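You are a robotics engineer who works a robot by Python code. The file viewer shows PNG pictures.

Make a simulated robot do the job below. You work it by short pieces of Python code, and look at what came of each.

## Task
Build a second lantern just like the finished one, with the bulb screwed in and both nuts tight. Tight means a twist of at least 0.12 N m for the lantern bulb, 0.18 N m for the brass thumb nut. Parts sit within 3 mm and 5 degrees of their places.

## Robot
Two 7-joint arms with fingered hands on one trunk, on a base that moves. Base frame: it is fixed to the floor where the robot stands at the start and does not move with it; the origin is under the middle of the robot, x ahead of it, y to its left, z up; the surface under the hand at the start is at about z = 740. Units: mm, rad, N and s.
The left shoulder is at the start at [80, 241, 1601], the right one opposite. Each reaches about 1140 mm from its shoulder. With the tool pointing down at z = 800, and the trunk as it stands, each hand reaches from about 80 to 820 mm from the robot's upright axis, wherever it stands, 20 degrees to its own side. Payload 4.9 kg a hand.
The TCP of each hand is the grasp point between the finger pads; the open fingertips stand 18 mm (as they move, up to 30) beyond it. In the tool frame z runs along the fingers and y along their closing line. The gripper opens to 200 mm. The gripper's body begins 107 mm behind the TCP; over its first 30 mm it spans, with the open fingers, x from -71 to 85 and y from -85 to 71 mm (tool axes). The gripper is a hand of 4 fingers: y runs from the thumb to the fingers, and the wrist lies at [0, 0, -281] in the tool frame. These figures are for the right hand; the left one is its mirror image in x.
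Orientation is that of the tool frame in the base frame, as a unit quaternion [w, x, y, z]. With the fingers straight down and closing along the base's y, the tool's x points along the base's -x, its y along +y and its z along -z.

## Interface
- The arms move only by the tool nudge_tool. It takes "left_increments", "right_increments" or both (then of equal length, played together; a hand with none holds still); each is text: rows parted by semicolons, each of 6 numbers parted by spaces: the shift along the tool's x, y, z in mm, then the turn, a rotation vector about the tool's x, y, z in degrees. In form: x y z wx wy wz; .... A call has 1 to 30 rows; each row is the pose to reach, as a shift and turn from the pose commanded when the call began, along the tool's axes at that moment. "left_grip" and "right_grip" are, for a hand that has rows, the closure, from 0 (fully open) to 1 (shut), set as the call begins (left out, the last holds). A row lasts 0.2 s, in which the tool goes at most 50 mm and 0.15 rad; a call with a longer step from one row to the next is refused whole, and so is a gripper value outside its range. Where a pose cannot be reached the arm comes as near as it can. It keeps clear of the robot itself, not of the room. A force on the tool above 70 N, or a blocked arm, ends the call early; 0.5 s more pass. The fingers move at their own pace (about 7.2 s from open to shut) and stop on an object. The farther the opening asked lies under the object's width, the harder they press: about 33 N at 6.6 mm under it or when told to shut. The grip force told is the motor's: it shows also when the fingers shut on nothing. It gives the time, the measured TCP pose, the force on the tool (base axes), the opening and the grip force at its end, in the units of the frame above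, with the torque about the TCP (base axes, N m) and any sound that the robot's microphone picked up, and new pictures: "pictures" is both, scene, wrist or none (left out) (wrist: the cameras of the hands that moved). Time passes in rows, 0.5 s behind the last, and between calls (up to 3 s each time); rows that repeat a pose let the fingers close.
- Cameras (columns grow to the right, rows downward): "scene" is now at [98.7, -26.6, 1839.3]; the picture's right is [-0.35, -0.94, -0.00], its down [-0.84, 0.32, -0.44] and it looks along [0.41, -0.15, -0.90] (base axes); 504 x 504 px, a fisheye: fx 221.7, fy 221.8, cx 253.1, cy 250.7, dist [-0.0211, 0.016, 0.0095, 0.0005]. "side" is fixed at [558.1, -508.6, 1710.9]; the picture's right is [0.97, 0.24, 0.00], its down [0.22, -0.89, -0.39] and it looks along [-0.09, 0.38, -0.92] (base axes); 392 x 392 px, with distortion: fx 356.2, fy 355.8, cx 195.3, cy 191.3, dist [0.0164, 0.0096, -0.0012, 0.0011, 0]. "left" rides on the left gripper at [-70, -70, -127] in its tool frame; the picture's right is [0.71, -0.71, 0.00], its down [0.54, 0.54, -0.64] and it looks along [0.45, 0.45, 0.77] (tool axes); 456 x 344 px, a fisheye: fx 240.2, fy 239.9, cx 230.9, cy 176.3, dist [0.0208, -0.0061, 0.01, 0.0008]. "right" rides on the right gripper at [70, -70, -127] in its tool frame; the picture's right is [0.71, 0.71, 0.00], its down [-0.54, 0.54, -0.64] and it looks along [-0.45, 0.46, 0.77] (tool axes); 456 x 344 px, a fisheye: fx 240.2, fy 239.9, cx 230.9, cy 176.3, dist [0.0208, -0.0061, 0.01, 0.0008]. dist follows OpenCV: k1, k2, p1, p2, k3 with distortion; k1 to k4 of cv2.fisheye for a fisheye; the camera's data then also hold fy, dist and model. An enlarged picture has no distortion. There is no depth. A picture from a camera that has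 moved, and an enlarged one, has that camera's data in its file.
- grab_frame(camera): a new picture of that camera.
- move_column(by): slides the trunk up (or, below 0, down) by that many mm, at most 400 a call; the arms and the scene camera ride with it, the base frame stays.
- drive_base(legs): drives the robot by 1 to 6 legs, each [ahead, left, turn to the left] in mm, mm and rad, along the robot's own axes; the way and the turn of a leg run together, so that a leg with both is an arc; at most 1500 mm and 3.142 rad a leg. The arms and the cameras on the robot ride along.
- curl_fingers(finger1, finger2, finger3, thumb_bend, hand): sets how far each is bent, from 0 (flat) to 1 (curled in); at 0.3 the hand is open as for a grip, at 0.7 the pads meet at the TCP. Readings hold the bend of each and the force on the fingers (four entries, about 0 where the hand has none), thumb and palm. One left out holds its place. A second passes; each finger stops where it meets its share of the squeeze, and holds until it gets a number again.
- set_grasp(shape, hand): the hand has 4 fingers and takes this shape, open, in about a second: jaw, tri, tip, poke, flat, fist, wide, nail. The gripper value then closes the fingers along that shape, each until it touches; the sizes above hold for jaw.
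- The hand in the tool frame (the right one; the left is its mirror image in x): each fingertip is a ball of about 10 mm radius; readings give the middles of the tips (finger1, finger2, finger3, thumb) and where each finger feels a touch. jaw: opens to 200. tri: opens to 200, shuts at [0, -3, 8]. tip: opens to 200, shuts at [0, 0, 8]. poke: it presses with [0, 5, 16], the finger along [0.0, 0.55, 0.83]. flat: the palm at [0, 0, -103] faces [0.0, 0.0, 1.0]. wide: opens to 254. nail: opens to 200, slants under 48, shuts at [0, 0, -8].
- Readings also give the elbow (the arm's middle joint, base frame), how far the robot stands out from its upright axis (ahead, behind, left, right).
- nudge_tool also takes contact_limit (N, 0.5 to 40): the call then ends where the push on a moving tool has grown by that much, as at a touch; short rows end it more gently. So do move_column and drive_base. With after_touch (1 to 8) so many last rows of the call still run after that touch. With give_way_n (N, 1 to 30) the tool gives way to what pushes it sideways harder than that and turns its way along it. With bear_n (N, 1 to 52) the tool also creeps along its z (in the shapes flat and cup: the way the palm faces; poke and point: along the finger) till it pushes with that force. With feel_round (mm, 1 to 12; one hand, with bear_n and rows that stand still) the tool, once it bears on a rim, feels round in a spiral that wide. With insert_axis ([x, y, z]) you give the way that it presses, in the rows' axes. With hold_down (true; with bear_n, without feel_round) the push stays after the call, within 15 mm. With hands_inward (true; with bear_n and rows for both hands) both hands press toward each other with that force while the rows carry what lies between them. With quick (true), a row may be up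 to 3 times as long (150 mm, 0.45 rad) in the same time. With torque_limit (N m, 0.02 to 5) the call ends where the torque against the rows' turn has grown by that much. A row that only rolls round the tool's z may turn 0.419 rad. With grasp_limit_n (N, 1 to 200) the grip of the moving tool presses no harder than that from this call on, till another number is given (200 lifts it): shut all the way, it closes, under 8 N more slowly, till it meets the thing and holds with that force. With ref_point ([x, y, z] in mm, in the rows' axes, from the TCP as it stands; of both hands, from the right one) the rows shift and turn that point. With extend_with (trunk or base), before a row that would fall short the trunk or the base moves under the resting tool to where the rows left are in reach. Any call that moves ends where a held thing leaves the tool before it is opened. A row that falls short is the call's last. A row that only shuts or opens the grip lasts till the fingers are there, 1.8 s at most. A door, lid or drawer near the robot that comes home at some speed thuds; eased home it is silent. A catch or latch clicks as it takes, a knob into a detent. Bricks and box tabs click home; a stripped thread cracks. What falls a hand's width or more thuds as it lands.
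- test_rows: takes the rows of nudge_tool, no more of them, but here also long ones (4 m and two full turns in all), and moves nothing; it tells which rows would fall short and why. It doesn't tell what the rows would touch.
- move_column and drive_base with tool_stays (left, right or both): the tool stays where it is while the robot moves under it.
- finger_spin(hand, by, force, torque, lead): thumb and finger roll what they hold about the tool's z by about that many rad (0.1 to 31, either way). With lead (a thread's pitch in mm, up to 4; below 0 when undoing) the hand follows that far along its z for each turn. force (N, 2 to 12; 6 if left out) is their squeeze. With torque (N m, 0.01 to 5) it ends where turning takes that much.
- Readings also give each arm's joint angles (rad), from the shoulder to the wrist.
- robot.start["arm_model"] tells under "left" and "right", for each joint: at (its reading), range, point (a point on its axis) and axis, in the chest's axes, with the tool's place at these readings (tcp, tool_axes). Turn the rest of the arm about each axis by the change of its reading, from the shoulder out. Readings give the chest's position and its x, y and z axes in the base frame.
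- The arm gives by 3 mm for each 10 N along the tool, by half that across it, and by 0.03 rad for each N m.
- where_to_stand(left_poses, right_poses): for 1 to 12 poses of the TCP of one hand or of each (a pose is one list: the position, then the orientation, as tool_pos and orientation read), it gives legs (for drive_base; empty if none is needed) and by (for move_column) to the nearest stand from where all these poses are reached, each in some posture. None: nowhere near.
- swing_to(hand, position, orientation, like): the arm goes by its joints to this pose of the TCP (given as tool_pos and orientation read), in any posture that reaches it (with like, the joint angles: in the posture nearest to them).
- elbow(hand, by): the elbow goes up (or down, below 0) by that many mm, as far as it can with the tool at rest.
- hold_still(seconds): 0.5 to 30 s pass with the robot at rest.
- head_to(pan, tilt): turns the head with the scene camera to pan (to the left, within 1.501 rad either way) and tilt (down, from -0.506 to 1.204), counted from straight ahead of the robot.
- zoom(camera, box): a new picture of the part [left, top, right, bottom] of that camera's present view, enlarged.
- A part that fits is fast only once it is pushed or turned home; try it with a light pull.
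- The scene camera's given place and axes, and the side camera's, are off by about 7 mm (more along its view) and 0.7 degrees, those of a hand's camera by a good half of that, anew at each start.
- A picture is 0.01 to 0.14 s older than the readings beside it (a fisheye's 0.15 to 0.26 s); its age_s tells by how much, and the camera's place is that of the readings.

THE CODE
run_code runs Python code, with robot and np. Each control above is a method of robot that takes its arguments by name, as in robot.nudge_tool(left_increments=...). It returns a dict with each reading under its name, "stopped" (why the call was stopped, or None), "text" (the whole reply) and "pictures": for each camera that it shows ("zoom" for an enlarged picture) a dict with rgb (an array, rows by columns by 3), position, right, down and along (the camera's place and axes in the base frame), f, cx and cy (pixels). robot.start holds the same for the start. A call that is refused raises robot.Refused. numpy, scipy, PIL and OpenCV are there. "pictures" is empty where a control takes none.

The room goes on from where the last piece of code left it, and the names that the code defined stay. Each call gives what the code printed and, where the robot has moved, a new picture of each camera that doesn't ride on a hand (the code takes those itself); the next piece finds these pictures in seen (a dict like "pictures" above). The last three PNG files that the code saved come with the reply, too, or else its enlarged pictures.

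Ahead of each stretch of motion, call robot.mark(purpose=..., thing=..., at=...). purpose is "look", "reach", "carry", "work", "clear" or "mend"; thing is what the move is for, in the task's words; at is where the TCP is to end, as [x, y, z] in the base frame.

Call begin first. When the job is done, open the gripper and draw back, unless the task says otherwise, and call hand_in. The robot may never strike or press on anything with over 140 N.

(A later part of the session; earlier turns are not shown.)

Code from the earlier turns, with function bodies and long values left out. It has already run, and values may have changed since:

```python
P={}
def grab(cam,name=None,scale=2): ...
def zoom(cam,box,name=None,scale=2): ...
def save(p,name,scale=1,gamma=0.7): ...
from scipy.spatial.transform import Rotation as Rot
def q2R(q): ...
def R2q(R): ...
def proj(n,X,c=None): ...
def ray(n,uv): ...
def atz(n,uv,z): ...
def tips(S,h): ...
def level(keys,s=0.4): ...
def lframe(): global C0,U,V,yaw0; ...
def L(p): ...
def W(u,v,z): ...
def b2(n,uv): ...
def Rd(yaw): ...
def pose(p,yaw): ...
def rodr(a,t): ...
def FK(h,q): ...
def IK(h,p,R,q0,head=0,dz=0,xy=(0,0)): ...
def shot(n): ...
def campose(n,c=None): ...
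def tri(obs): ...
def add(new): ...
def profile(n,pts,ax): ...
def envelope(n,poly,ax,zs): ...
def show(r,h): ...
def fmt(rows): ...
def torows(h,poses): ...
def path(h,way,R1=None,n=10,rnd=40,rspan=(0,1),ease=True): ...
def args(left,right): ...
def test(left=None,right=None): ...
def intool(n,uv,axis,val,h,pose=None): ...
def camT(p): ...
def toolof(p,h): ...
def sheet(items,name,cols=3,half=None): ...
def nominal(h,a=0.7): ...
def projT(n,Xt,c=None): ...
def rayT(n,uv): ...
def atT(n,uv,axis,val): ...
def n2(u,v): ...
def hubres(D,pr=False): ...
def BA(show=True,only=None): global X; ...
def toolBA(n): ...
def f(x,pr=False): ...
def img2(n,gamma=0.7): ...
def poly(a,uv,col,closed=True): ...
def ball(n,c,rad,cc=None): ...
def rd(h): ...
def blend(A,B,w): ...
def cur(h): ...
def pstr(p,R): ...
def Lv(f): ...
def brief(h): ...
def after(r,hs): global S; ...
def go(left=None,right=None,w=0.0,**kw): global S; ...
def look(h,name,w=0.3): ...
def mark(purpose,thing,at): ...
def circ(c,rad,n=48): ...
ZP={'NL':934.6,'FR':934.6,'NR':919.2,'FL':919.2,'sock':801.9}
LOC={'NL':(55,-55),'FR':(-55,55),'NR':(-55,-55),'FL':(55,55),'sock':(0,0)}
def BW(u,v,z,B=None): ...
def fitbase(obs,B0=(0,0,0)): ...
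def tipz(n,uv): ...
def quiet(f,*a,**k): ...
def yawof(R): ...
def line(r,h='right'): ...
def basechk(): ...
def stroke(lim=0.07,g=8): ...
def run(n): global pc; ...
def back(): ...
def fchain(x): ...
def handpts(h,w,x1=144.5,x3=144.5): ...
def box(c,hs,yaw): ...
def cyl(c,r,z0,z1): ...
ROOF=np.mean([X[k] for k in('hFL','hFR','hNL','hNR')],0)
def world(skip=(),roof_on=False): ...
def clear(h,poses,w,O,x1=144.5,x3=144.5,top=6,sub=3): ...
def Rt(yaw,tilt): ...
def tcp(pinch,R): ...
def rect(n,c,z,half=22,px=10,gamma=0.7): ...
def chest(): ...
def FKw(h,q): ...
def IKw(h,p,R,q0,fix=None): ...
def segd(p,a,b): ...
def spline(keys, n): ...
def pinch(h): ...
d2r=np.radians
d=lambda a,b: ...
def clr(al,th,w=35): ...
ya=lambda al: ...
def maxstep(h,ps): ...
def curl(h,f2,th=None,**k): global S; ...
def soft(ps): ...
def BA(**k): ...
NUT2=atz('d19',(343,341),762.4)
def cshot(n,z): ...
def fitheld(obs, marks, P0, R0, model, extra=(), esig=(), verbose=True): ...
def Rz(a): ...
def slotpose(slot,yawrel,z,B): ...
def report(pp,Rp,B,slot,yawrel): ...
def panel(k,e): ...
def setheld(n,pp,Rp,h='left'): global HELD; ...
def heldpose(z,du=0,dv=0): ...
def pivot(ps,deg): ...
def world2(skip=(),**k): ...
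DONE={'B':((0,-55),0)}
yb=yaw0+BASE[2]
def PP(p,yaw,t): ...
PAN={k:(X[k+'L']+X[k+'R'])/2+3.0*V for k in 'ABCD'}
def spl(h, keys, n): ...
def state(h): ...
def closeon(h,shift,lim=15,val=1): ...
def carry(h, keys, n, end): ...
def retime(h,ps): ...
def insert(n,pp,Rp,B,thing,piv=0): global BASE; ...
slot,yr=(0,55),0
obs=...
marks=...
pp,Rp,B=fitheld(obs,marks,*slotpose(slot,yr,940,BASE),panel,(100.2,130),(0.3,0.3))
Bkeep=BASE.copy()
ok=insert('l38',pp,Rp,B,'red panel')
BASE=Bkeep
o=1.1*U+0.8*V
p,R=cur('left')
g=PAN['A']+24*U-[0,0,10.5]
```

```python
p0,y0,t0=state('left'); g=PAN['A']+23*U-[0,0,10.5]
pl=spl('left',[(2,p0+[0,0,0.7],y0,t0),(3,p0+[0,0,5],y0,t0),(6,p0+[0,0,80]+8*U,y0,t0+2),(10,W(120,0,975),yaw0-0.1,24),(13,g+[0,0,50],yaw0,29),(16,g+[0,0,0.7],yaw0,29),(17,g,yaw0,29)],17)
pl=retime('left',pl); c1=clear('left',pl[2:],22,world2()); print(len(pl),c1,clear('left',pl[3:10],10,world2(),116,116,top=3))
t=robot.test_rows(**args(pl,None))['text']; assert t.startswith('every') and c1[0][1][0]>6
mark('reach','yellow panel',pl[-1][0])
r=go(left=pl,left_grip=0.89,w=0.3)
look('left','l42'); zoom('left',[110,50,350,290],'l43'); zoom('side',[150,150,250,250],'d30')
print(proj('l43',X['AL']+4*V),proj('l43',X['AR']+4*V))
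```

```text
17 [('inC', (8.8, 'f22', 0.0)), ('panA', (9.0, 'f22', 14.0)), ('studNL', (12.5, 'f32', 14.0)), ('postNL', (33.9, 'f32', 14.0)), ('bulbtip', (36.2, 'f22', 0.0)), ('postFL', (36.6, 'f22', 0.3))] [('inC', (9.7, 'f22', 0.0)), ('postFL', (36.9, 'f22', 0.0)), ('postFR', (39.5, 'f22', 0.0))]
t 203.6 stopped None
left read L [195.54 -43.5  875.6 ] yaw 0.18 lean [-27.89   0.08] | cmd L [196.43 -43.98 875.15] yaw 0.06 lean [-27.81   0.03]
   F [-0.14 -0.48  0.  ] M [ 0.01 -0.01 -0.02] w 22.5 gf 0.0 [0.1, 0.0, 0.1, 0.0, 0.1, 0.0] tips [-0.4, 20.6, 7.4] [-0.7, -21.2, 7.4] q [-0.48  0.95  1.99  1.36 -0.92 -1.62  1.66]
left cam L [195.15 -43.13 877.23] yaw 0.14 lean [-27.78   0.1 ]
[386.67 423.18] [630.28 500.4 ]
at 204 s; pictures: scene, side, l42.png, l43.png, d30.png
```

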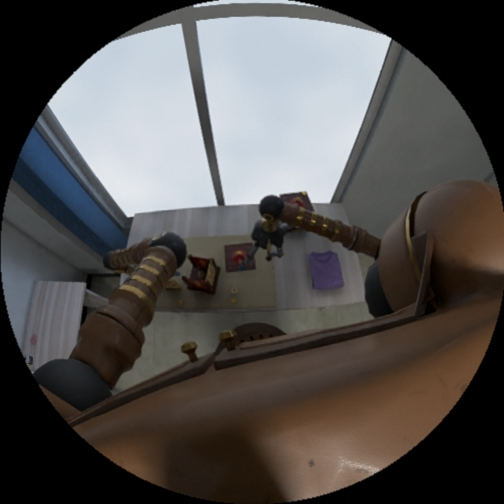

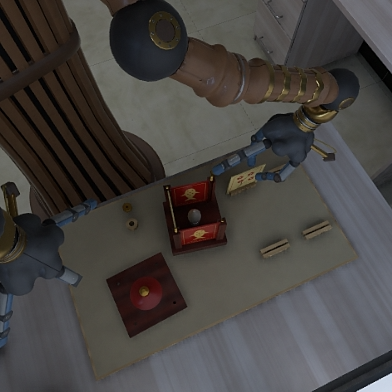

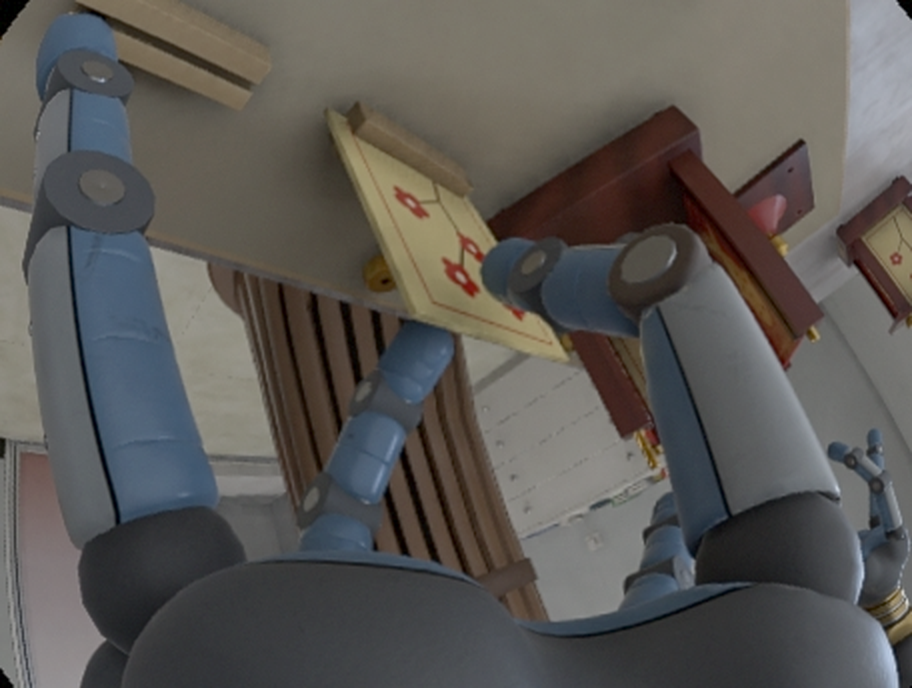

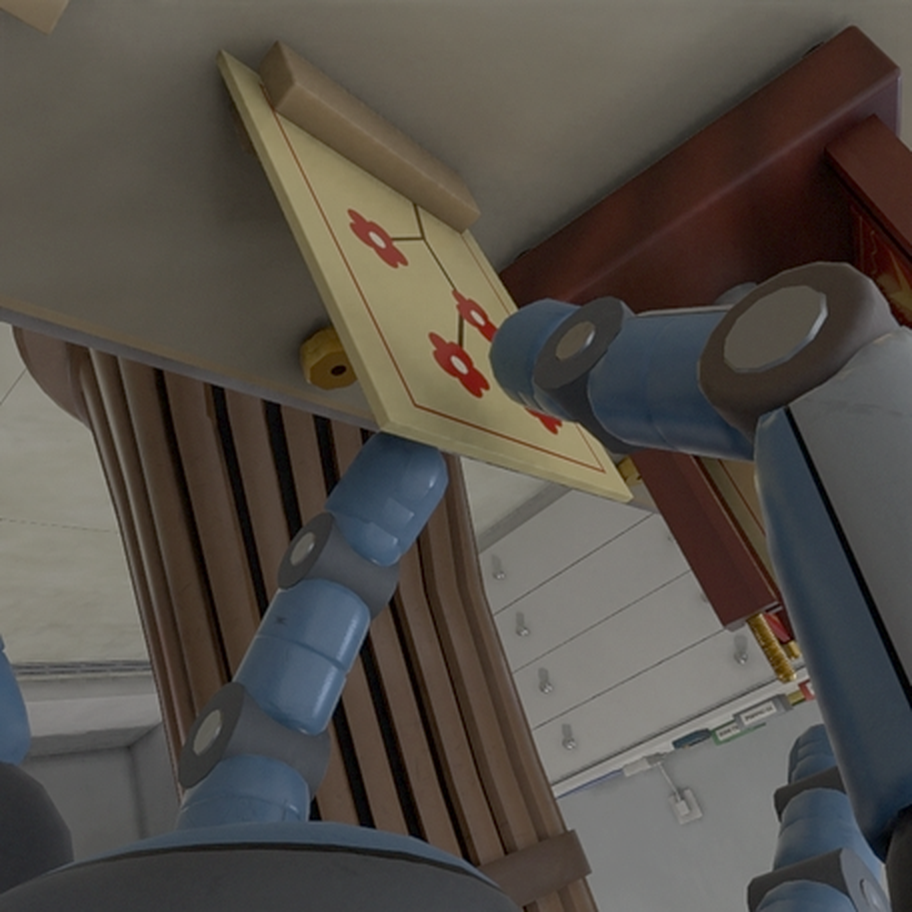

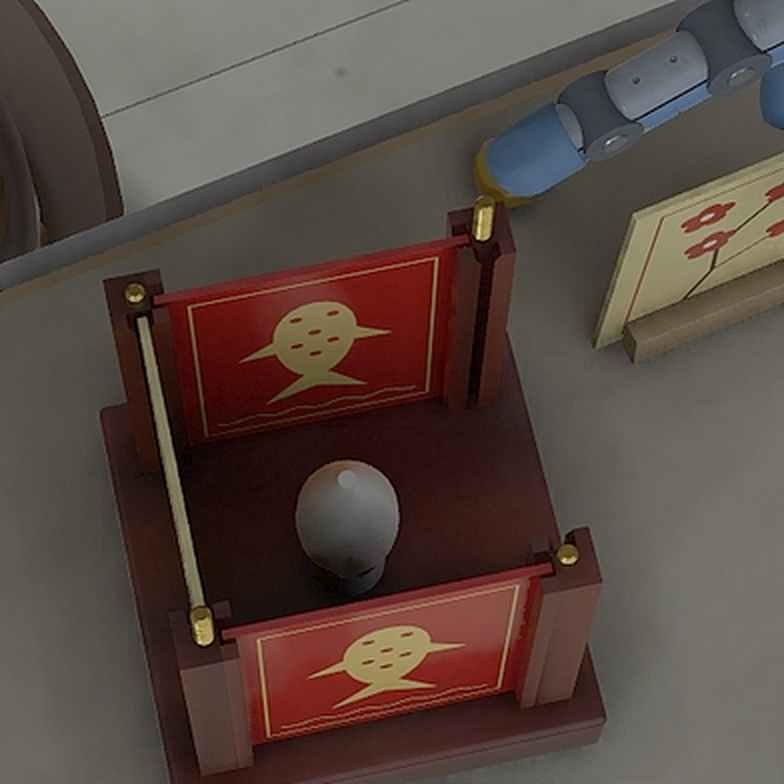

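```python
def closeon(h,shift,lim=15,val=1,n=5):
    p,R=cur(h); tg=p+R@np.array(shift)
    return go(**{h:[(p+(tg-p)*0.8,R)]+[(tg,R)]*(n-1),h+'_grip':val},grasp_limit_n=lim)
r=closeon('left',[0,-0.3,0.4])
assert r['left_finger forces'][1]>1
BASE=fitbase([('d30','FL',(568,554)),('d30','FR',(200,611)),('d30','NR',(134,292)),('d30','NL',(485,202))])
pp0=(X['AL']+X['AR'])/2-[0,0,130]; Rp0=Rz(yaw0)@Rot.from_euler('x',d2r(1.6)).as_matrix()
p,R=cur('left'); HELD=(Rp0.T@(p-pp0),Rp0.T@R)
slot,yr=(55,0),-np.pi/2
p0,y0,t0=state('left'); ye=yb+yr; end=heldpose(941); pe=end[0]+end[1]@[0,0,8.2]
pl=carry('left',[(2,p0+[0,0,20],y0,t0),(6,p0+[0,0,150],y0-0.08,t0),(12,W(135,5,1076),yaw0-0.85,29),(18,pe+[0,0,11]+6*U,ye+0.06,29),(21,pe+[0,0,0.4],ye,29),(22,pe,ye,29)],22,end)
pl=retime('left',pl); t=robot.test_rows(**args(pl,None))['text']; print(len(pl),t[:150]); assert t.startswith('every')
mark('carry','yellow panel',heldpose(781)[0])
r=go(left=pl,w=0.2)
look('left','l44'); zoom('left',[135,25,305,195],'l45'); zoom('side',[160,150,260,250],'d31'); zoom('scene',[160,240,220,300],'s18')
```

```text
t 205.7 stopped None
left read L [195.96 -43.56 875.2 ] yaw 0.16 lean [-27.77   0.11] | cmd L [195.85 -43.43 875.42] yaw 0.08 lean [-27.8    0.05]
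   F [-0.32 -0.24 -0.1 ] M [-0.01  0.    0.01] w 0.3 gf 15.0 [0.1, 14.1, 0.0, 0.0, 14.0, 0.0] tips [0.1, 9.1, 7.8] [-0.7, -8.5, 7.3] q [-0.48  0.95  1.99  1.36 -0.92 -1.61  1.66]
  * left_mean force [-0.23, 0.32, 0.23]
  * left_touch [None, [0.5, 1.6, 8.0], None, [-0.1, -1.1, 8.2]]
  * right_mean force [0.01, 0.21, -0.03]
base [-1.26 -1.23] -11.506556467484382 res [ 0.28 -0.21 -0.11  0.58 -0.15 -0.36 -0.02 -0.  ]
24 every row is in reach
left fingertips at the last pose, as now bent (base frame): [[596.0, -319.0, 1005.0], [556.0, -213.0, 1061.0], [504.0, -120.0, 1
t 210.8 stopped None
left read L [  47.25   36.04 1067.8 ] yaw -101.54 lean [  4.38 -27.75] | cmd L [  47.24   35.37 1068.12] yaw -101.45 lean [  4.18 -27.58]
   F [-0.39 -0.8  -0.5 ] M [-0.01  0.02 -0.03] w 0.4 gf 15.2 [0.0, 14.2, 0.0, 0.0, 14.2, 0.0] tips [0.1, 9.1, 7.8] [-0.7, -8.5, 7.3] q [-1.02  1.2   1.79  1.45 -1.64 -1.62  0.58]
  * left_touch [None, [-0.3, 1.8, 7.5], None, [0.2, -1.4, 6.9]]
left cam L [  47.27   34.73 1069.31] yaw -101.47 lean [  4.16 -27.62]
at 211 s; pictures: scene, side, l45.png, d31.png, s18.png
```

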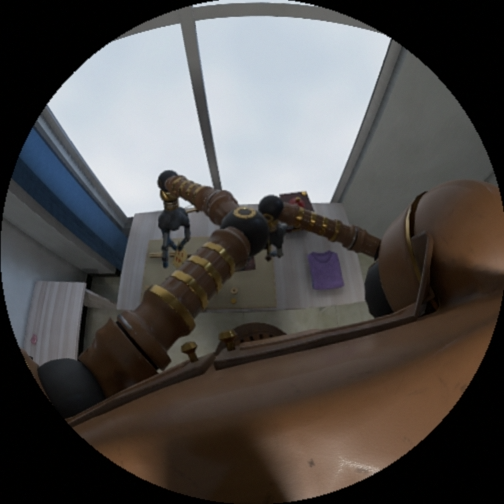

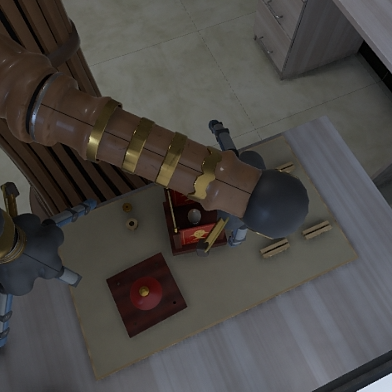

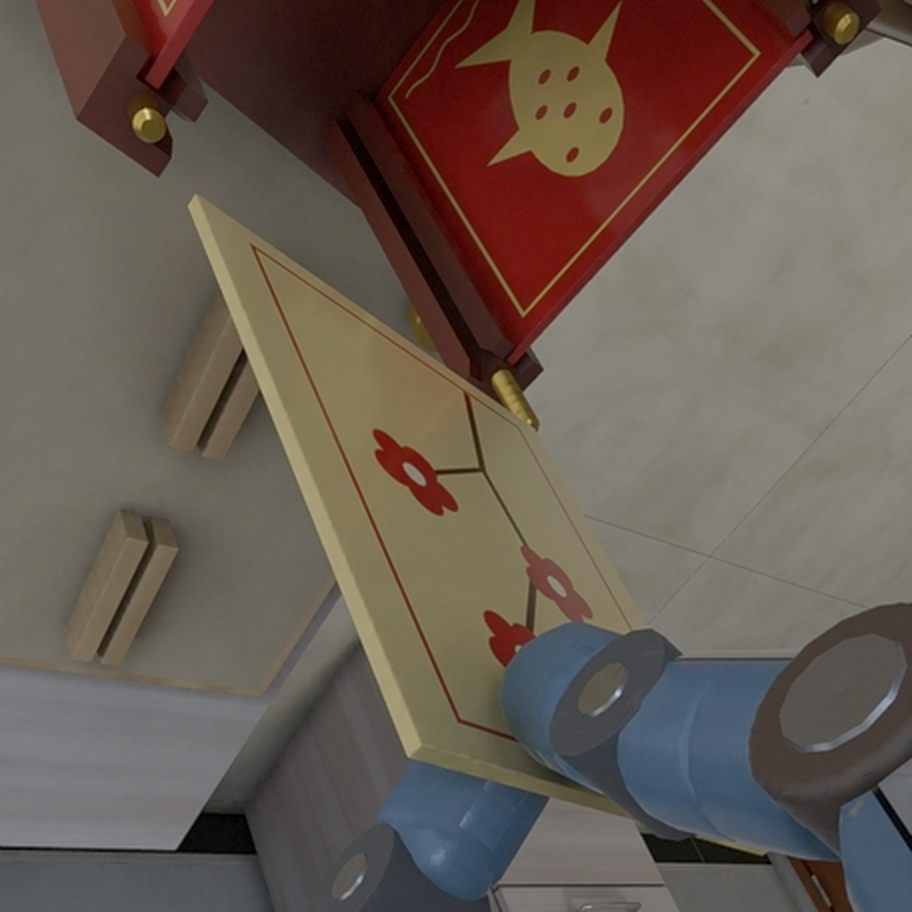

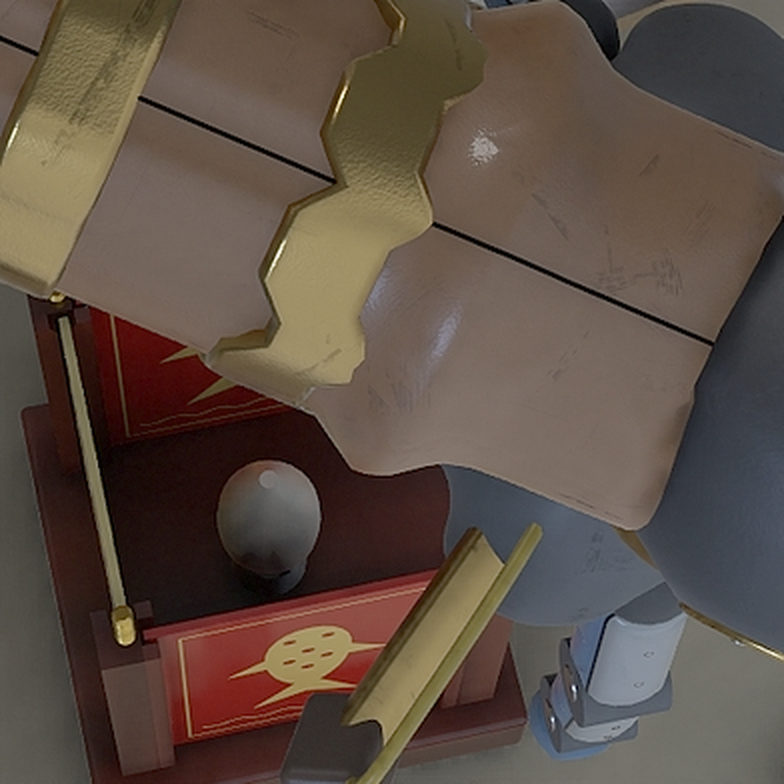

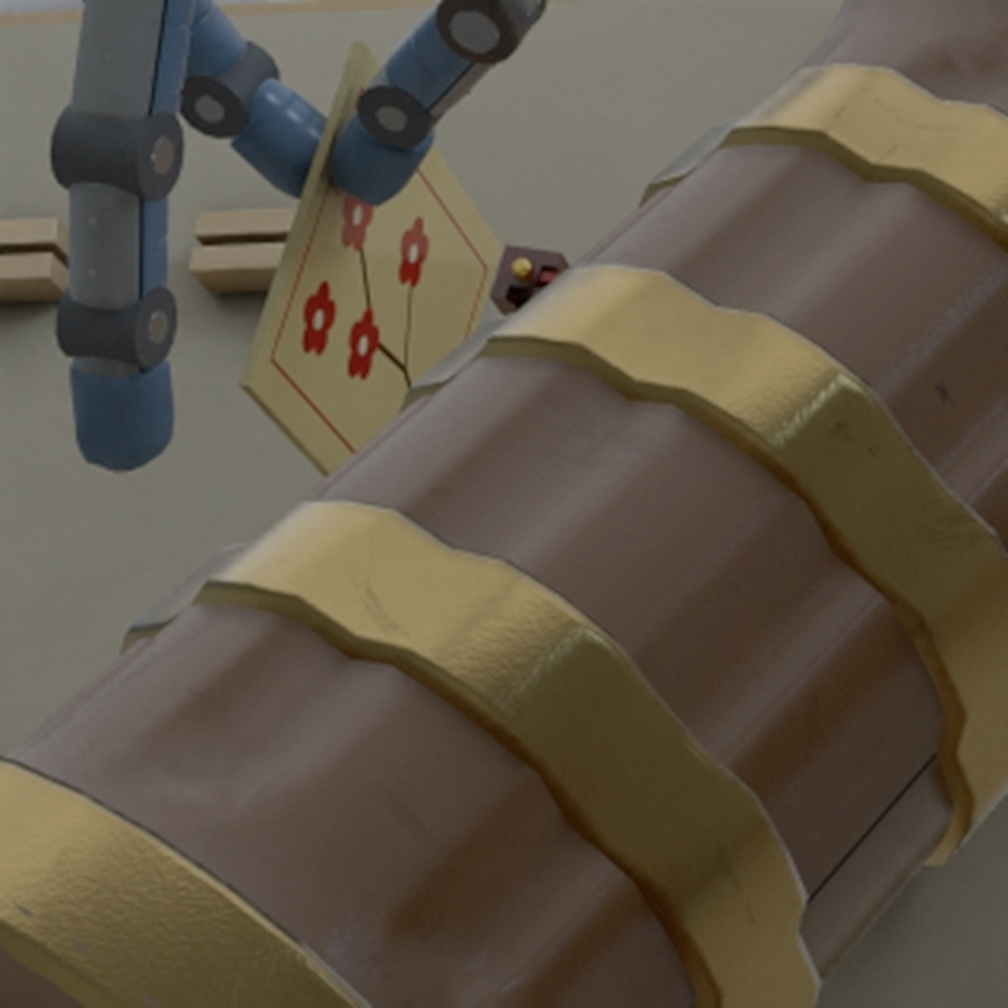

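```python
obs=[('l45',(1,-1,0),(195,194)),('l45',(1,1,0),(187,206)),('l45',(-1,-1,0),(536,429,1.5)),('l45',(1,-1,1),(421,745,1.5)),('l45',(1,1,1),(409,757)),
('s18',(1,-1,0),(506,247,1.5)),('s18',(-1,-1,1),(249,388)),('s18',(-1,1,1),(239,386)),('s18',(1,-1,1),(364,43,1.5)),('s18',(1,1,1),(354,41,1.5))]
marks=[('l45','FL',(149,129.5)),('l45','NR',(848,30)),('l45','NL',(531,423,2.5)),('l45','mNL',(263,698,2.5)),('s18','FL',(520,266)),('d31','FR',(122,611))]
pp,Rp,B=fitheld(obs,marks,*slotpose(slot,yr,940,BASE),panel,(100.3,130),(0.3,0.3)); report(pp,Rp,B,slot,yr); print(pstr(*toolBA('l45')),'| cmd',pstr(*cur('left')))
save(P['l44'],'a.png',2); zoom('scene',[140,230,260,350],'s19')
```

```text
res [ 0.7  -0.74  0.11  0.35 -0.76 -0.4   1.03 -0.53 -0.93  0.64 -1.65 -0.32  0.54 -0.25 -0.43  0.28  0.54 -0.14  0.24  0.32] [ 0.52 -0.33 -0.78 -0.7   0.07  2.94 -0.78  0.2   0.53  0.12  0.16  0.15]
dims [100.46 129.99] base [ -0.86  -1.68 -11.41] sd [0.44 0.48 0.46] [0.13 0.11 0.16]
corners (along, across, z): [ 51.6   -0.48 941.62] [-48.39  -1.71 942.03] rot deg [-0.2   0.24  0.7 ]
L [  47.22   35.54 1068.51] yaw -101.55 lean [  4.19 -27.57] | cmd L [  47.25   35.18 1068.47] yaw -101.45 lean [  4.17 -27.59]
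at 211 s; pictures: a.png, s19.png
```

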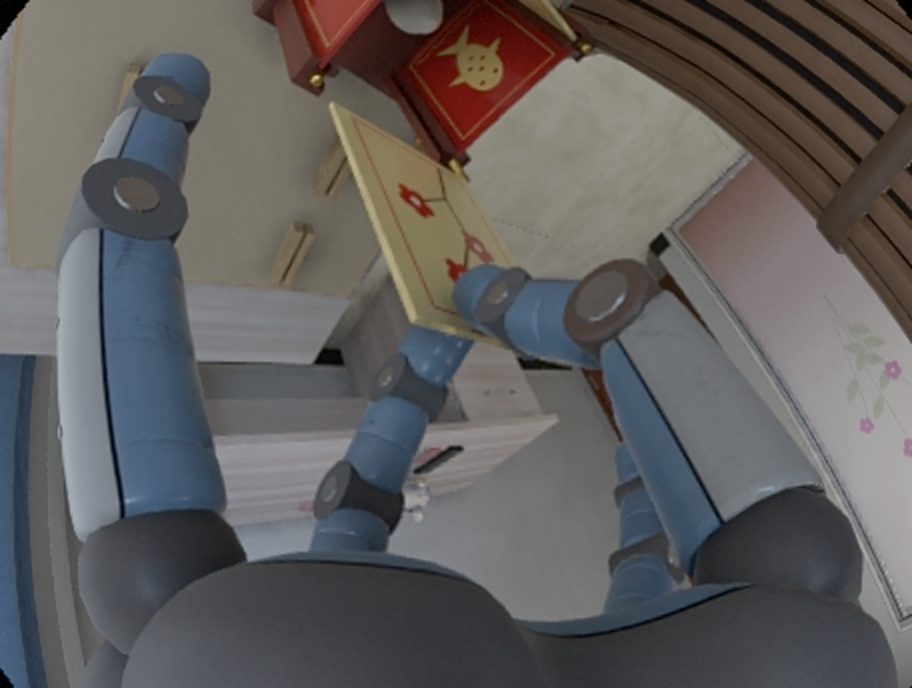

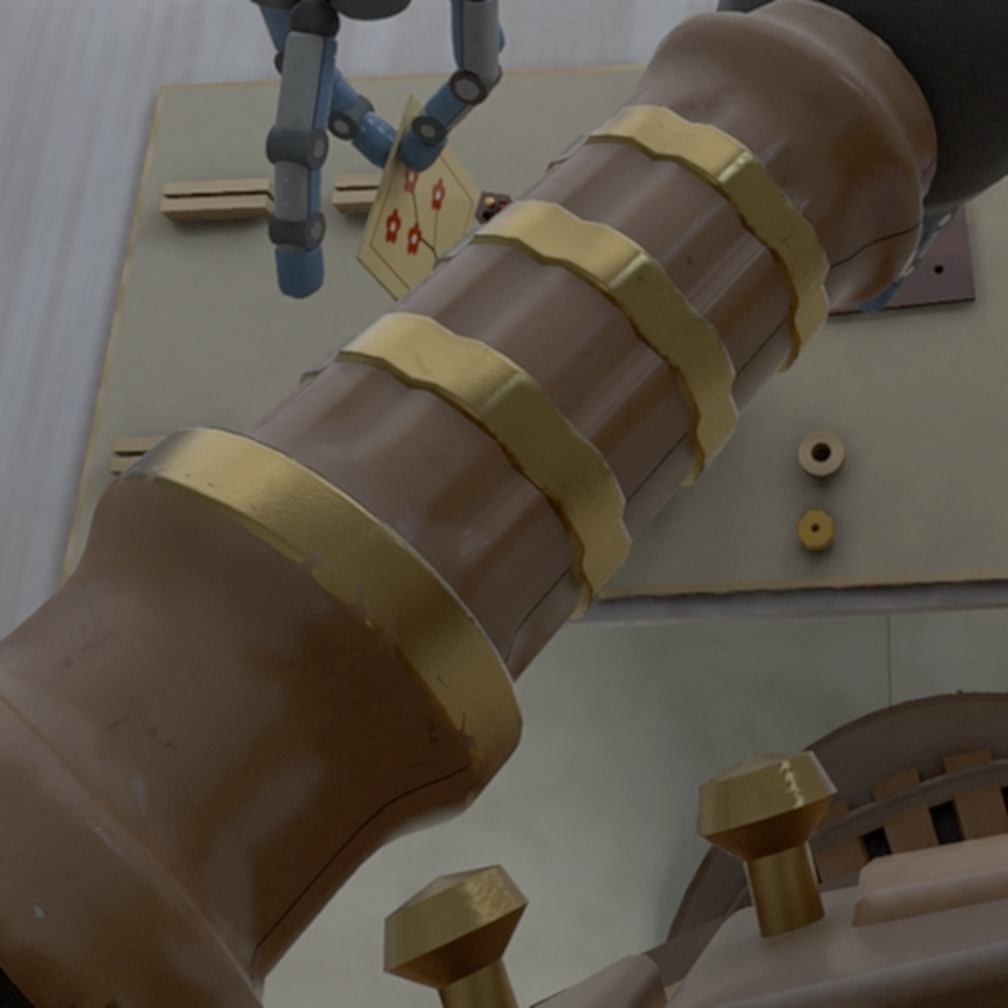

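```python
LOC['NLo']=(64,-64); ZP['NLo']=913; LOC['FLo']=(64,64); ZP['FLo']=913; LOC['FLi']=(64,46); ZP['FLi']=913
marks=[('l45','FL',(149,129.5)),('l45','NR',(848,30)),('l45','mNL',(263,698,2.5)),('s18','FL',(520,266)),('d31','FR',(122,611)),('s19','nut2',(815,527)),('s19','hNR',(938,269)),('s19','mFL',(159,86,2)),('l45','FLo',(77,118,1.5)),('l45','FLi',(159,177,1.5))]
pp,Rp,B=fitheld(obs,marks,*slotpose(slot,yr,940,BASE),panel,(100.3,130),(0.3,0.3)); report(pp,Rp,B,slot,yr); print(pstr(*toolBA('l45')),proj('l45',BW(55,-55,934.9,B)),proj('l45',BW(55,-55,913,B)))
Bkeep=BASE.copy(); BASE=B; setheld('l45',pp,Rp)
r=go(left=[blend(cur('left'),heldpose(938),0.7)]+[heldpose(z) for z in(936,931,926,921,917.5,916,915.8)],contact_limit=2.5)
zoom('left',[150,30,250,130],'l46'); zoom('scene',[170,245,210,285],'s20')
```

```text
res [ 0.66 -0.87  0.06  0.23 -0.62 -0.24  1.09 -0.56 -0.88  0.63 -2.04 -0.21  0.56 -0.31 -0.41  0.22  0.41 -0.09  0.1   0.37] [ 0.83 -1.3  -0.35  0.06 -0.57  0.32  0.55  0.36 -0.19  0.38 -0.03  0.34  0.56 -0.31  0.92 -1.09 -0.77  1.28 -0.3   0.72]
dims [100.46 129.96] base [ -1.01  -1.47 -11.55] sd [0.38 0.41 0.45] [0.13 0.1  0.15]
corners (along, across, z): [ 51.59  -0.3  941.66] [-48.4   -1.76 942.11] rot deg [-0.18  0.25  0.83]
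L [  47.18   35.78 1068.4 ] yaw -101.55 lean [  4.19 -27.56] [531.06 430.56] [501.29 379.08]
t 212.6 stopped None
left read L [  48.31   31.69 1042.1 ] yaw -102.62 lean [  4.89 -27.35] | cmd L [  47.87   33.74 1042.43] yaw -102.39 lean [  4.69 -27.24]
   F [ 0.4 -0.2 -0.6] M [ 0.03 -0.03  0.01] w 0.4 gf 14.7 [0.1, 14.2, 0.0, 0.0, 14.3, 0.1] tips [0.1, 9.1, 7.8] [-0.7, -8.5, 7.3] q [-1.02  1.16  1.8   1.42 -1.6  -1.59  0.58]
  * left_touch [None, [-0.7, 2.1, 7.6], None, [-0.3, -0.8, 6.8]]
at 213 s; pictures: scene, side, l46.png, s20.png
```

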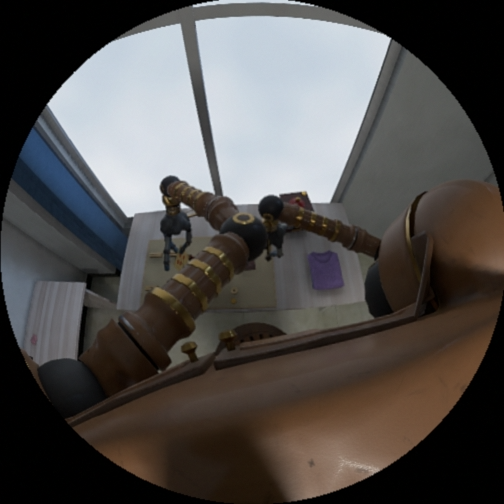

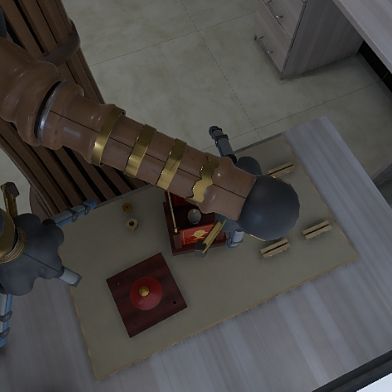

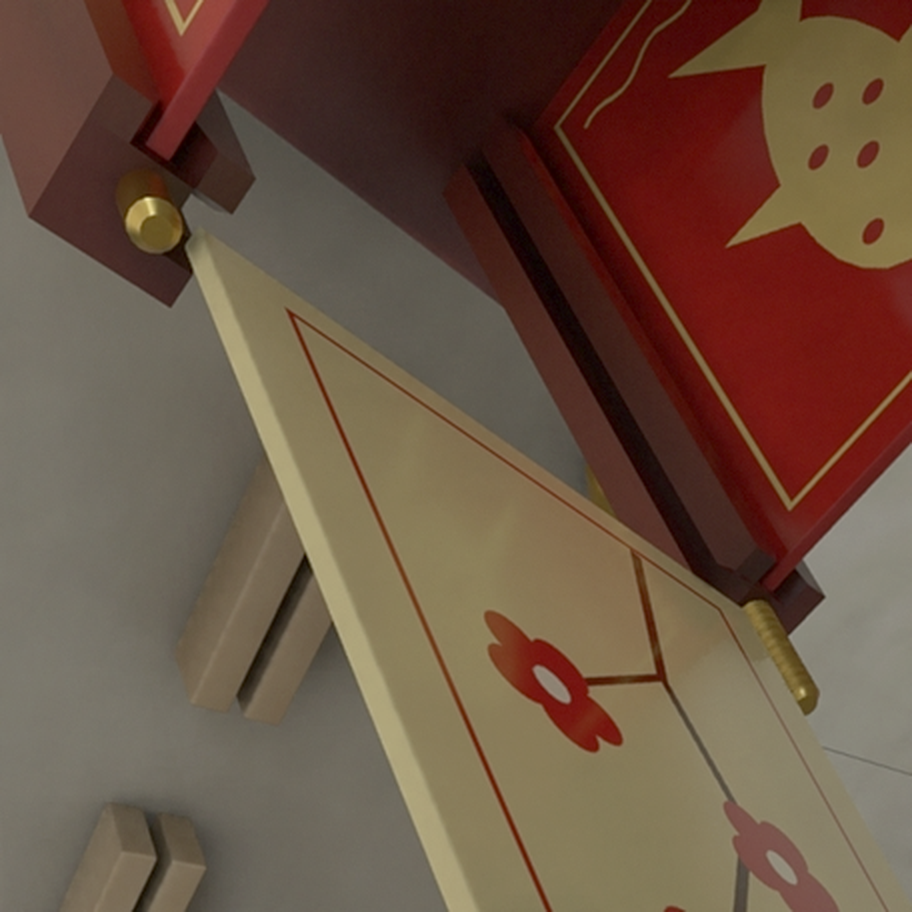

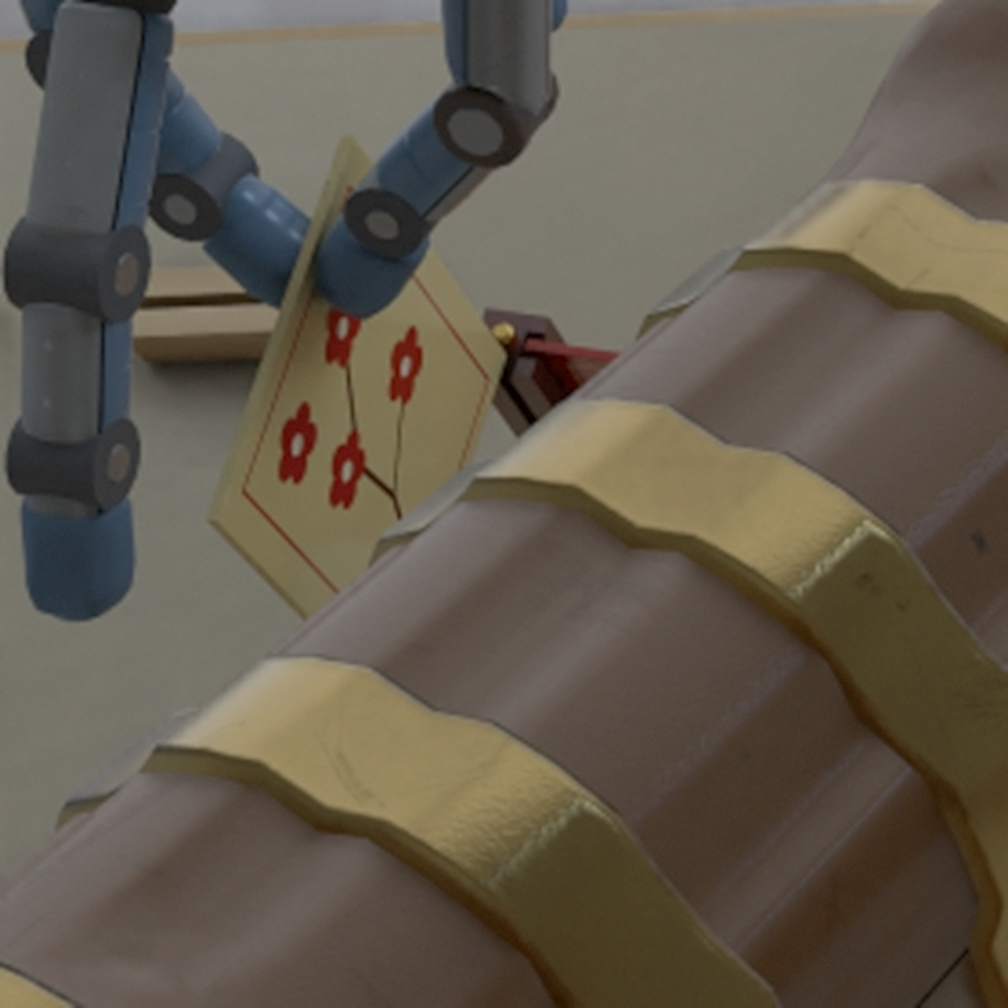

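```python
obs=[('l46',(1,-1,0),(198,229)),('l46',(1,1,0),(185,247)),('l46',(-1,-1,0),(742,608,1.5)),
('s20',(1,-1,0),(507,357,1.5)),('s20',(-1,-1,1),(219,522)),('s20',(-1,1,1),(208,520)),('s20',(1,-1,1),(353,138,1.5)),('s20',(1,1,1),(343,136,1.5))]
LOC['FLj']=(46,64); ZP['FLj']=913; LOC['NLj']=(46,-64); ZP['NLj']=913
marks=[('l46','FL',(154,230)),('l46','FLo',(29,216)),('l46','FLi',(171,307)),('l46','FLj',(115,75,2)),('l46','NLj',(825,596,1.5)),('l46','NL',(809,709,2)),('s20','FL',(502,330))]
pp2,Rp2,B2=fitheld(obs,marks,*slotpose(slot,yr,916,BASE),panel,(100.3,130),(0.2,0.2)); report(pp2,Rp2,B2,slot,yr)
```

```text
res [ 0.32 -1.68 -0.68  1.35  0.7   0.43 -0.63 -0.06  0.43  0.1  -0.67  0.21  0.64 -0.06 -0.4   0.14] [ 1.78 -0.72 -0.73  0.83 -0.07  0.9  -0.91 -0.67  0.51  0.6  -1.8  -1.67  0.62 -0.34]
dims [100.13 130.02] base [ -0.96  -1.85 -11.44] sd [0.76 0.81 0.51] [0.16 0.18 0.15]
corners (along, across, z): [ 49.1    0.19 914.69] [-50.89   1.02 914.77] rot deg [-0.27  0.05 -0.48]
at 213 s; pictures: none, as the robot has not moved
```

```python
hp=lambda z,k=1:heldpose(z,0.65*k,-0.3*k)
r=go(left=[hp(z) for z in(915.6,914.2,912,909,905,900)],contact_limit=2.5)
if not r['stopped']:
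    r=go(left=[hp(z) for z in(892,878,860,841,823,808,797,791)])
    if not r['stopped'] and np.linalg.norm(r['left_force'])<6:
        o=np.r_[np.array(r['left_force'][:2])*0.3,0]
        r=go(left=[(hp(z)[0]+o,hp(z)[1]) for z in(788.5,786.5,784.5,783,781.5,780,778.5,777,775.5)],contact_limit=3.5)
BASE=Bkeep
look('left','l47',0.5); zoom('scene',[170,245,230,305],'s21')
```

```text
t 214.2 stopped None
left read L [  47.58   32.65 1025.5 ] yaw -102.62 lean [  4.89 -27.35] | cmd L [  47.45   34.31 1026.63] yaw -102.39 lean [  4.69 -27.24]
   F [ 1.22  0.05 -0.1 ] M [ 0.01 -0.01  0.02] w 0.4 gf 14.9 [0.0, 14.2, 0.1, 0.0, 14.1, 0.0] tips [0.1, 9.1, 7.8] [-0.7, -8.5, 7.3] q [-1.01  1.15  1.82  1.39 -1.6  -1.57  0.6 ]
  * left_touch [None, [0.5, 2.0, 7.5], None, [0.5, -1.0, 7.8]]
t 216.3 stopped None
left read L [ 48.48  33.46 916.3 ] yaw -102.62 lean [  4.89 -27.35] | cmd L [ 47.45  34.31 917.63] yaw -102.39 lean [  4.69 -27.24]
   F [-0.64  0.01  0.1 ] M [ 0.01 -0.06  0.02] w 0.4 gf 15.0 [0.0, 14.4, 0.0, 0.0, 14.4, 0.1] tips [0.1, 9.1, 7.8] [-0.7, -8.5, 7.3] q [-0.92  1.02  1.85  1.13 -1.53 -1.47  0.75]
  * left_touch [None, [-0.2, 1.9, 7.8], None, [0.3, -1.0, 7.6]]
t 218.1 stopped stopped in row 7 (left hand): the force on the tool changed by as much as was asked; the commanded pose now lies on the row's line, as far along as the tool got
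left read L [ 46.32  33.31 908.8 ] yaw -102.64 lean [  4.93 -27.26] | cmd L [ 46.32  33.31 908.8 ] yaw -102.64 lean [  4.93 -27.26]
   F [-0.65  0.51  0.9 ] M [-0.01  0.01  0.  ] w 0.4 gf 15.0 [0.1, 14.6, 0.1, 0.0, 14.5, 0.0] tips [0.1, 9.1, 7.8] [-0.7, -8.5, 7.3] q [-0.91  1.02  1.86  1.11 -1.54 -1.45  0.76]
  * left_touch [None, [-0.7, 1.2, 8.3], None, [0.3, -0.9, 7.7]]
  * stopped in row 7 (left hand) the force on the tool changed by as much as was asked; the commanded pose now lies on the row's line, as far along as the tool got
left cam L [ 48.55  32.41 908.73] yaw -102.57 lean [  4.76 -27.39]
at 218 s; pictures: scene, side, l47.png, s21.png
```

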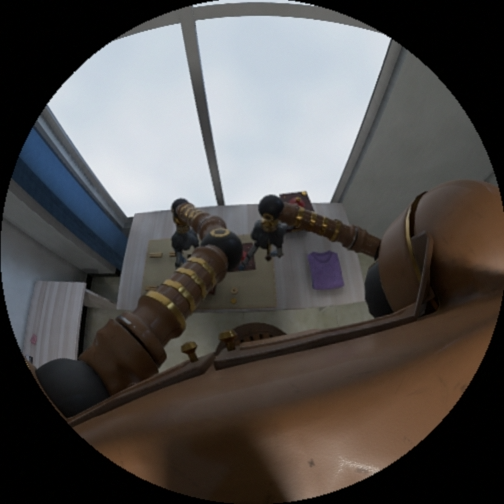

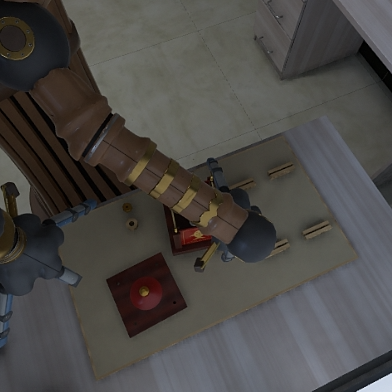

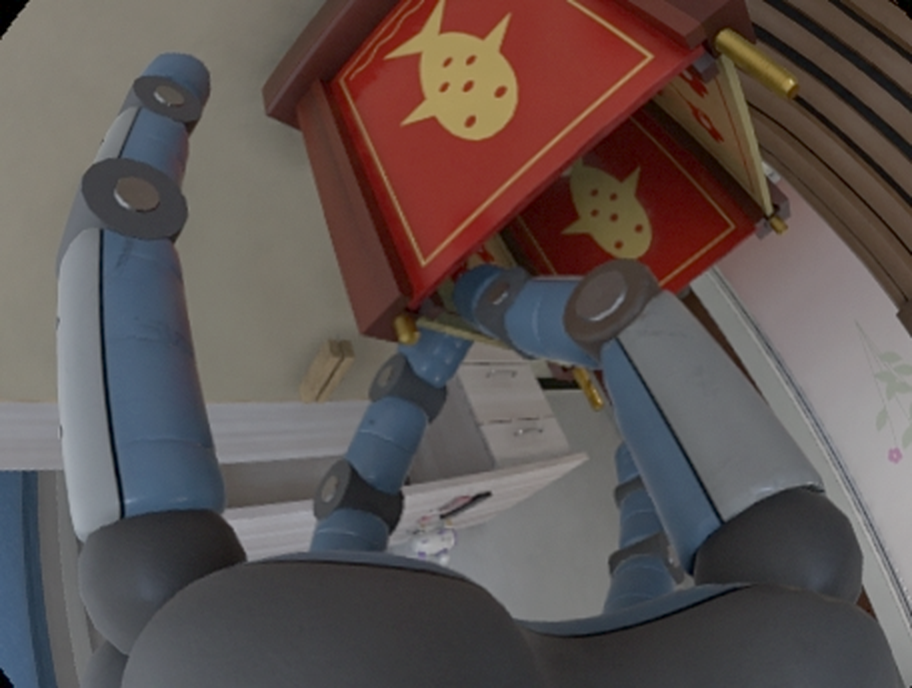

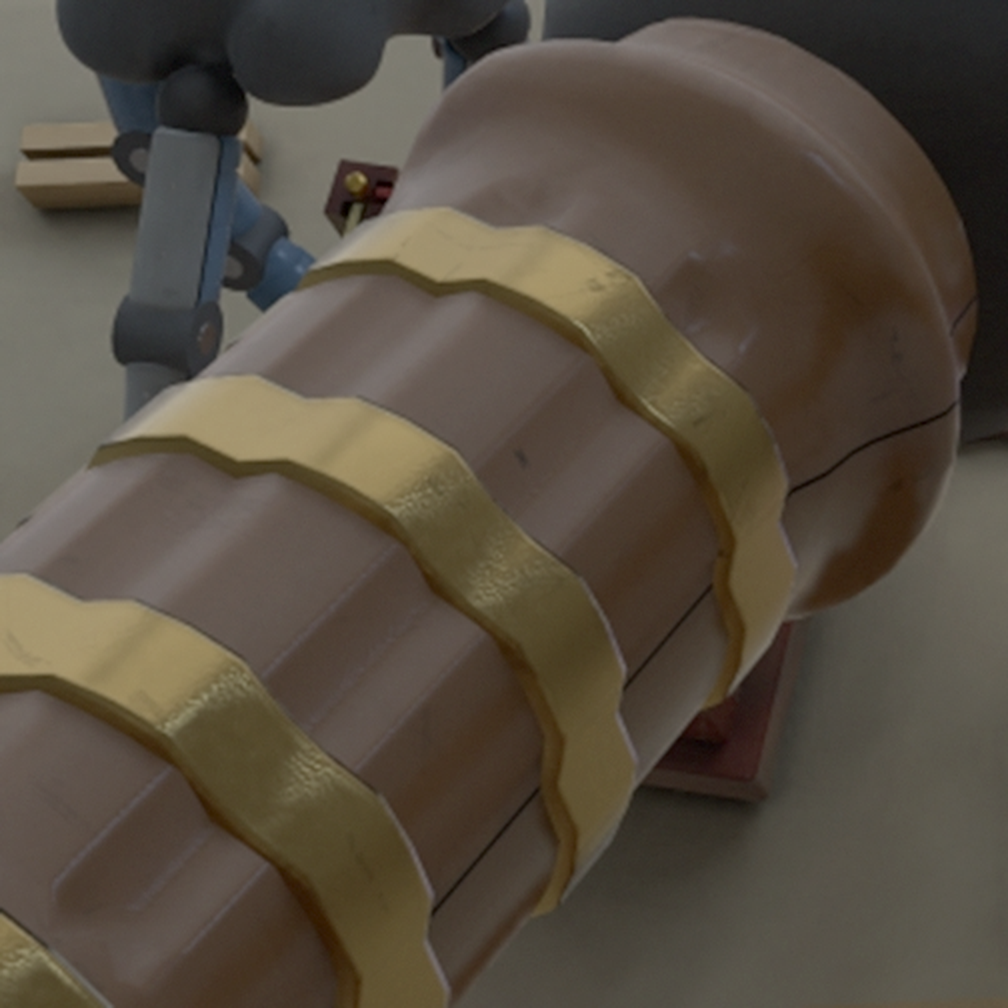

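```python
print(DONE)
print(BASE, ROOF, NUT2)
for k in X: print(k, np.round(L(X[k]),1))
for h in ('left','right'):
    p,y,t=state(h); print(h,np.round(L(p),1),np.degrees(y-yaw0),t)
grab('scene','s100'); grab('side','d100')
```

```text
{'B': ((0, -55), 0), 'D': ((-55, 0), -1.5707963267948966), 'C': ((0, 55), 0)}
[-1.26 -1.23 -0.2 ] [ 412.94 -431.18  756.09] [ 293.35 -218.16  762.4 ]
NL [ 55.  -55.  934.6]
FL [ 54.8  55.1 919.8]
FR [-55.1  55.1 935. ]
NR [-55.1 -54.8 919.1]
sock [ -0.4   0.1 802.2]
nut1 [ 119.2 -124.9  762.6]
bulb [-160.3  -69.9  830.2]
hFL [-131.3  170.4  756.5]
hFR [-241.2  177.7  756.3]
hNL [-138.6   60.6  756.4]
hNR [-248.5   67.8  756.5]
cFL [-105.2  193.1  756.4]
cFR [-263.9  203.7  756.3]
cNL [-115.9   34.1  756.4]
cNR [-274.3   44.9  756.2]
knob [-189.9  119.3  803.3]
AL [219.9 -47.2 878.2]
AR [119.8 -47.2 878.3]
BL [349.5 -47.  878.2]
BR [250.  -46.7 878.4]
CL [220.1 153.4 878.1]
CR [120.7 153.  878.4]
DL [349.7 152.9 878.2]
DR [250.3 152.4 878.5]
mFL [368.7 259.7 747.9]
mNL [ 368.9 -157.9  748.2]
nut2old [  45.6 -115.2  762.8]
nut2 [-155.5 -122.8  762.4]
left [ 48.1  29.  901.6] -102.60104452744247 28.93500020842619
right [-319.8   40.5 1000.8] -140.07907128111535 0.0665926591227978
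at 218 s; pictures: s100.png, d100.png
```

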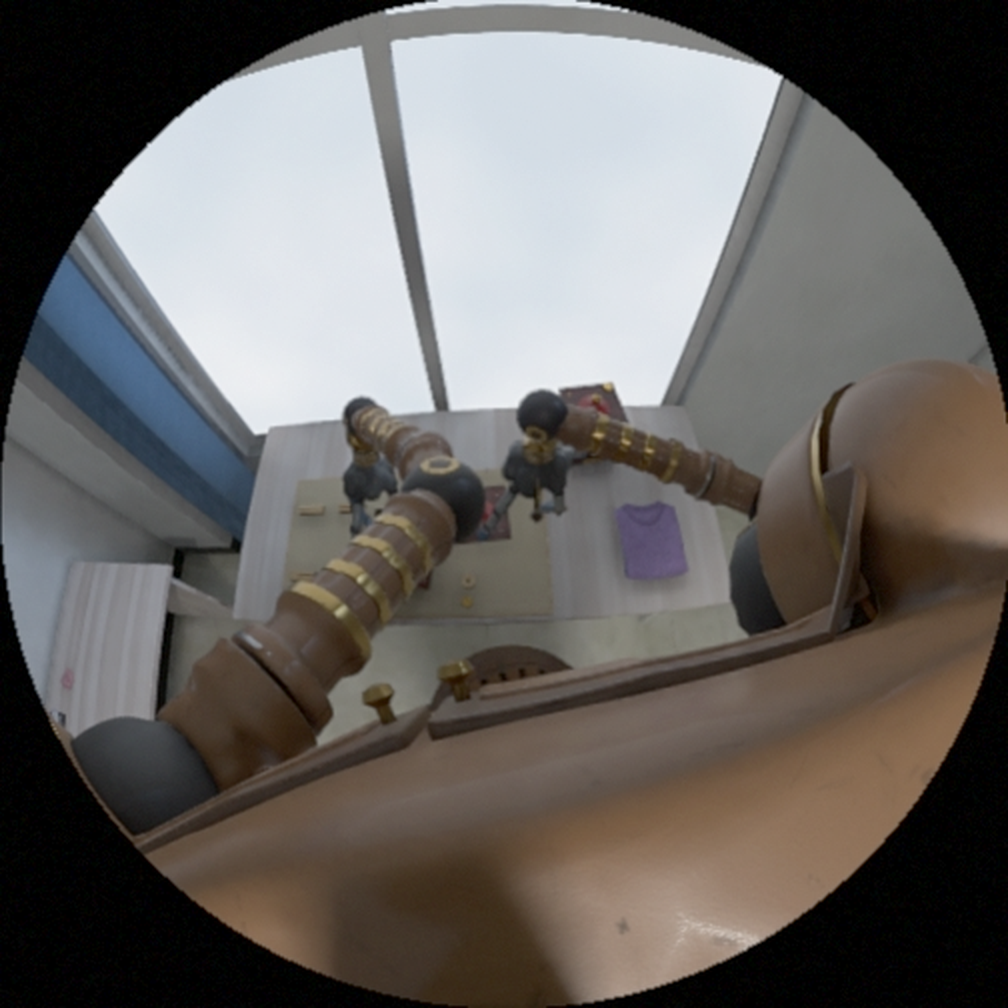

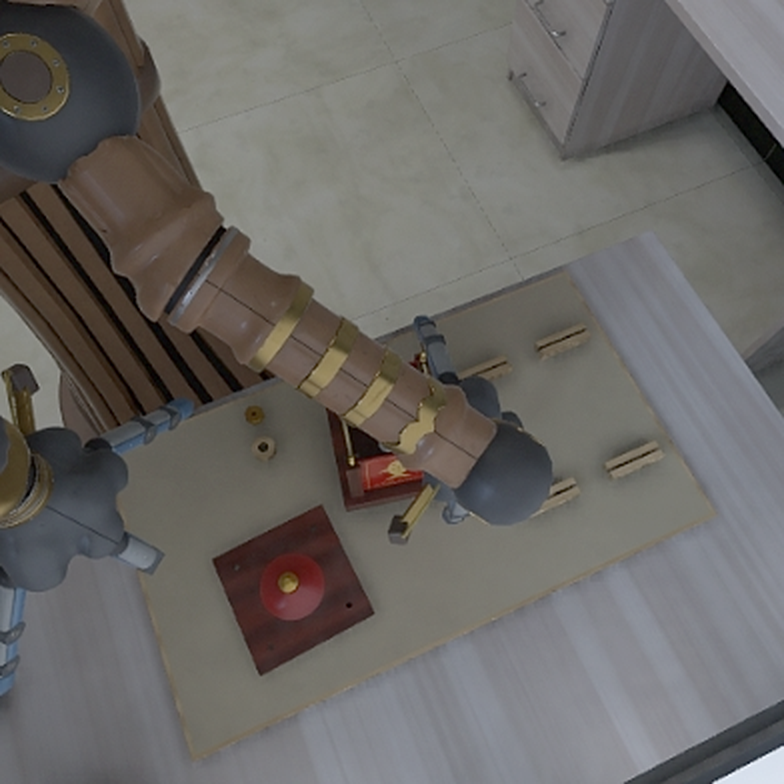

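```python
import io
print(LOC,ZP)
grab('left','l100'); grab('right','r100')
zoom('scene',[170,240,270,340],'s101')
```

```text
{'NL': (55, -55), 'FR': (-55, 55), 'NR': (-55, -55), 'FL': (55, 55), 'sock': (0, 0), 'NLo': (64, -64), 'FLo': (64, 64), 'FLi': (64, 46), 'FLj': (46, 64), 'NLj': (46, -64)} {'NL': 934.9, 'FR': 934.9, 'NR': 919.5, 'FL': 919.5, 'sock': 801.9, 'NLo': 913, 'FLo': 913, 'FLi': 913, 'FLj': 913, 'NLj': 913}
at 218 s; pictures: l100.png, r100.png, s101.png
```

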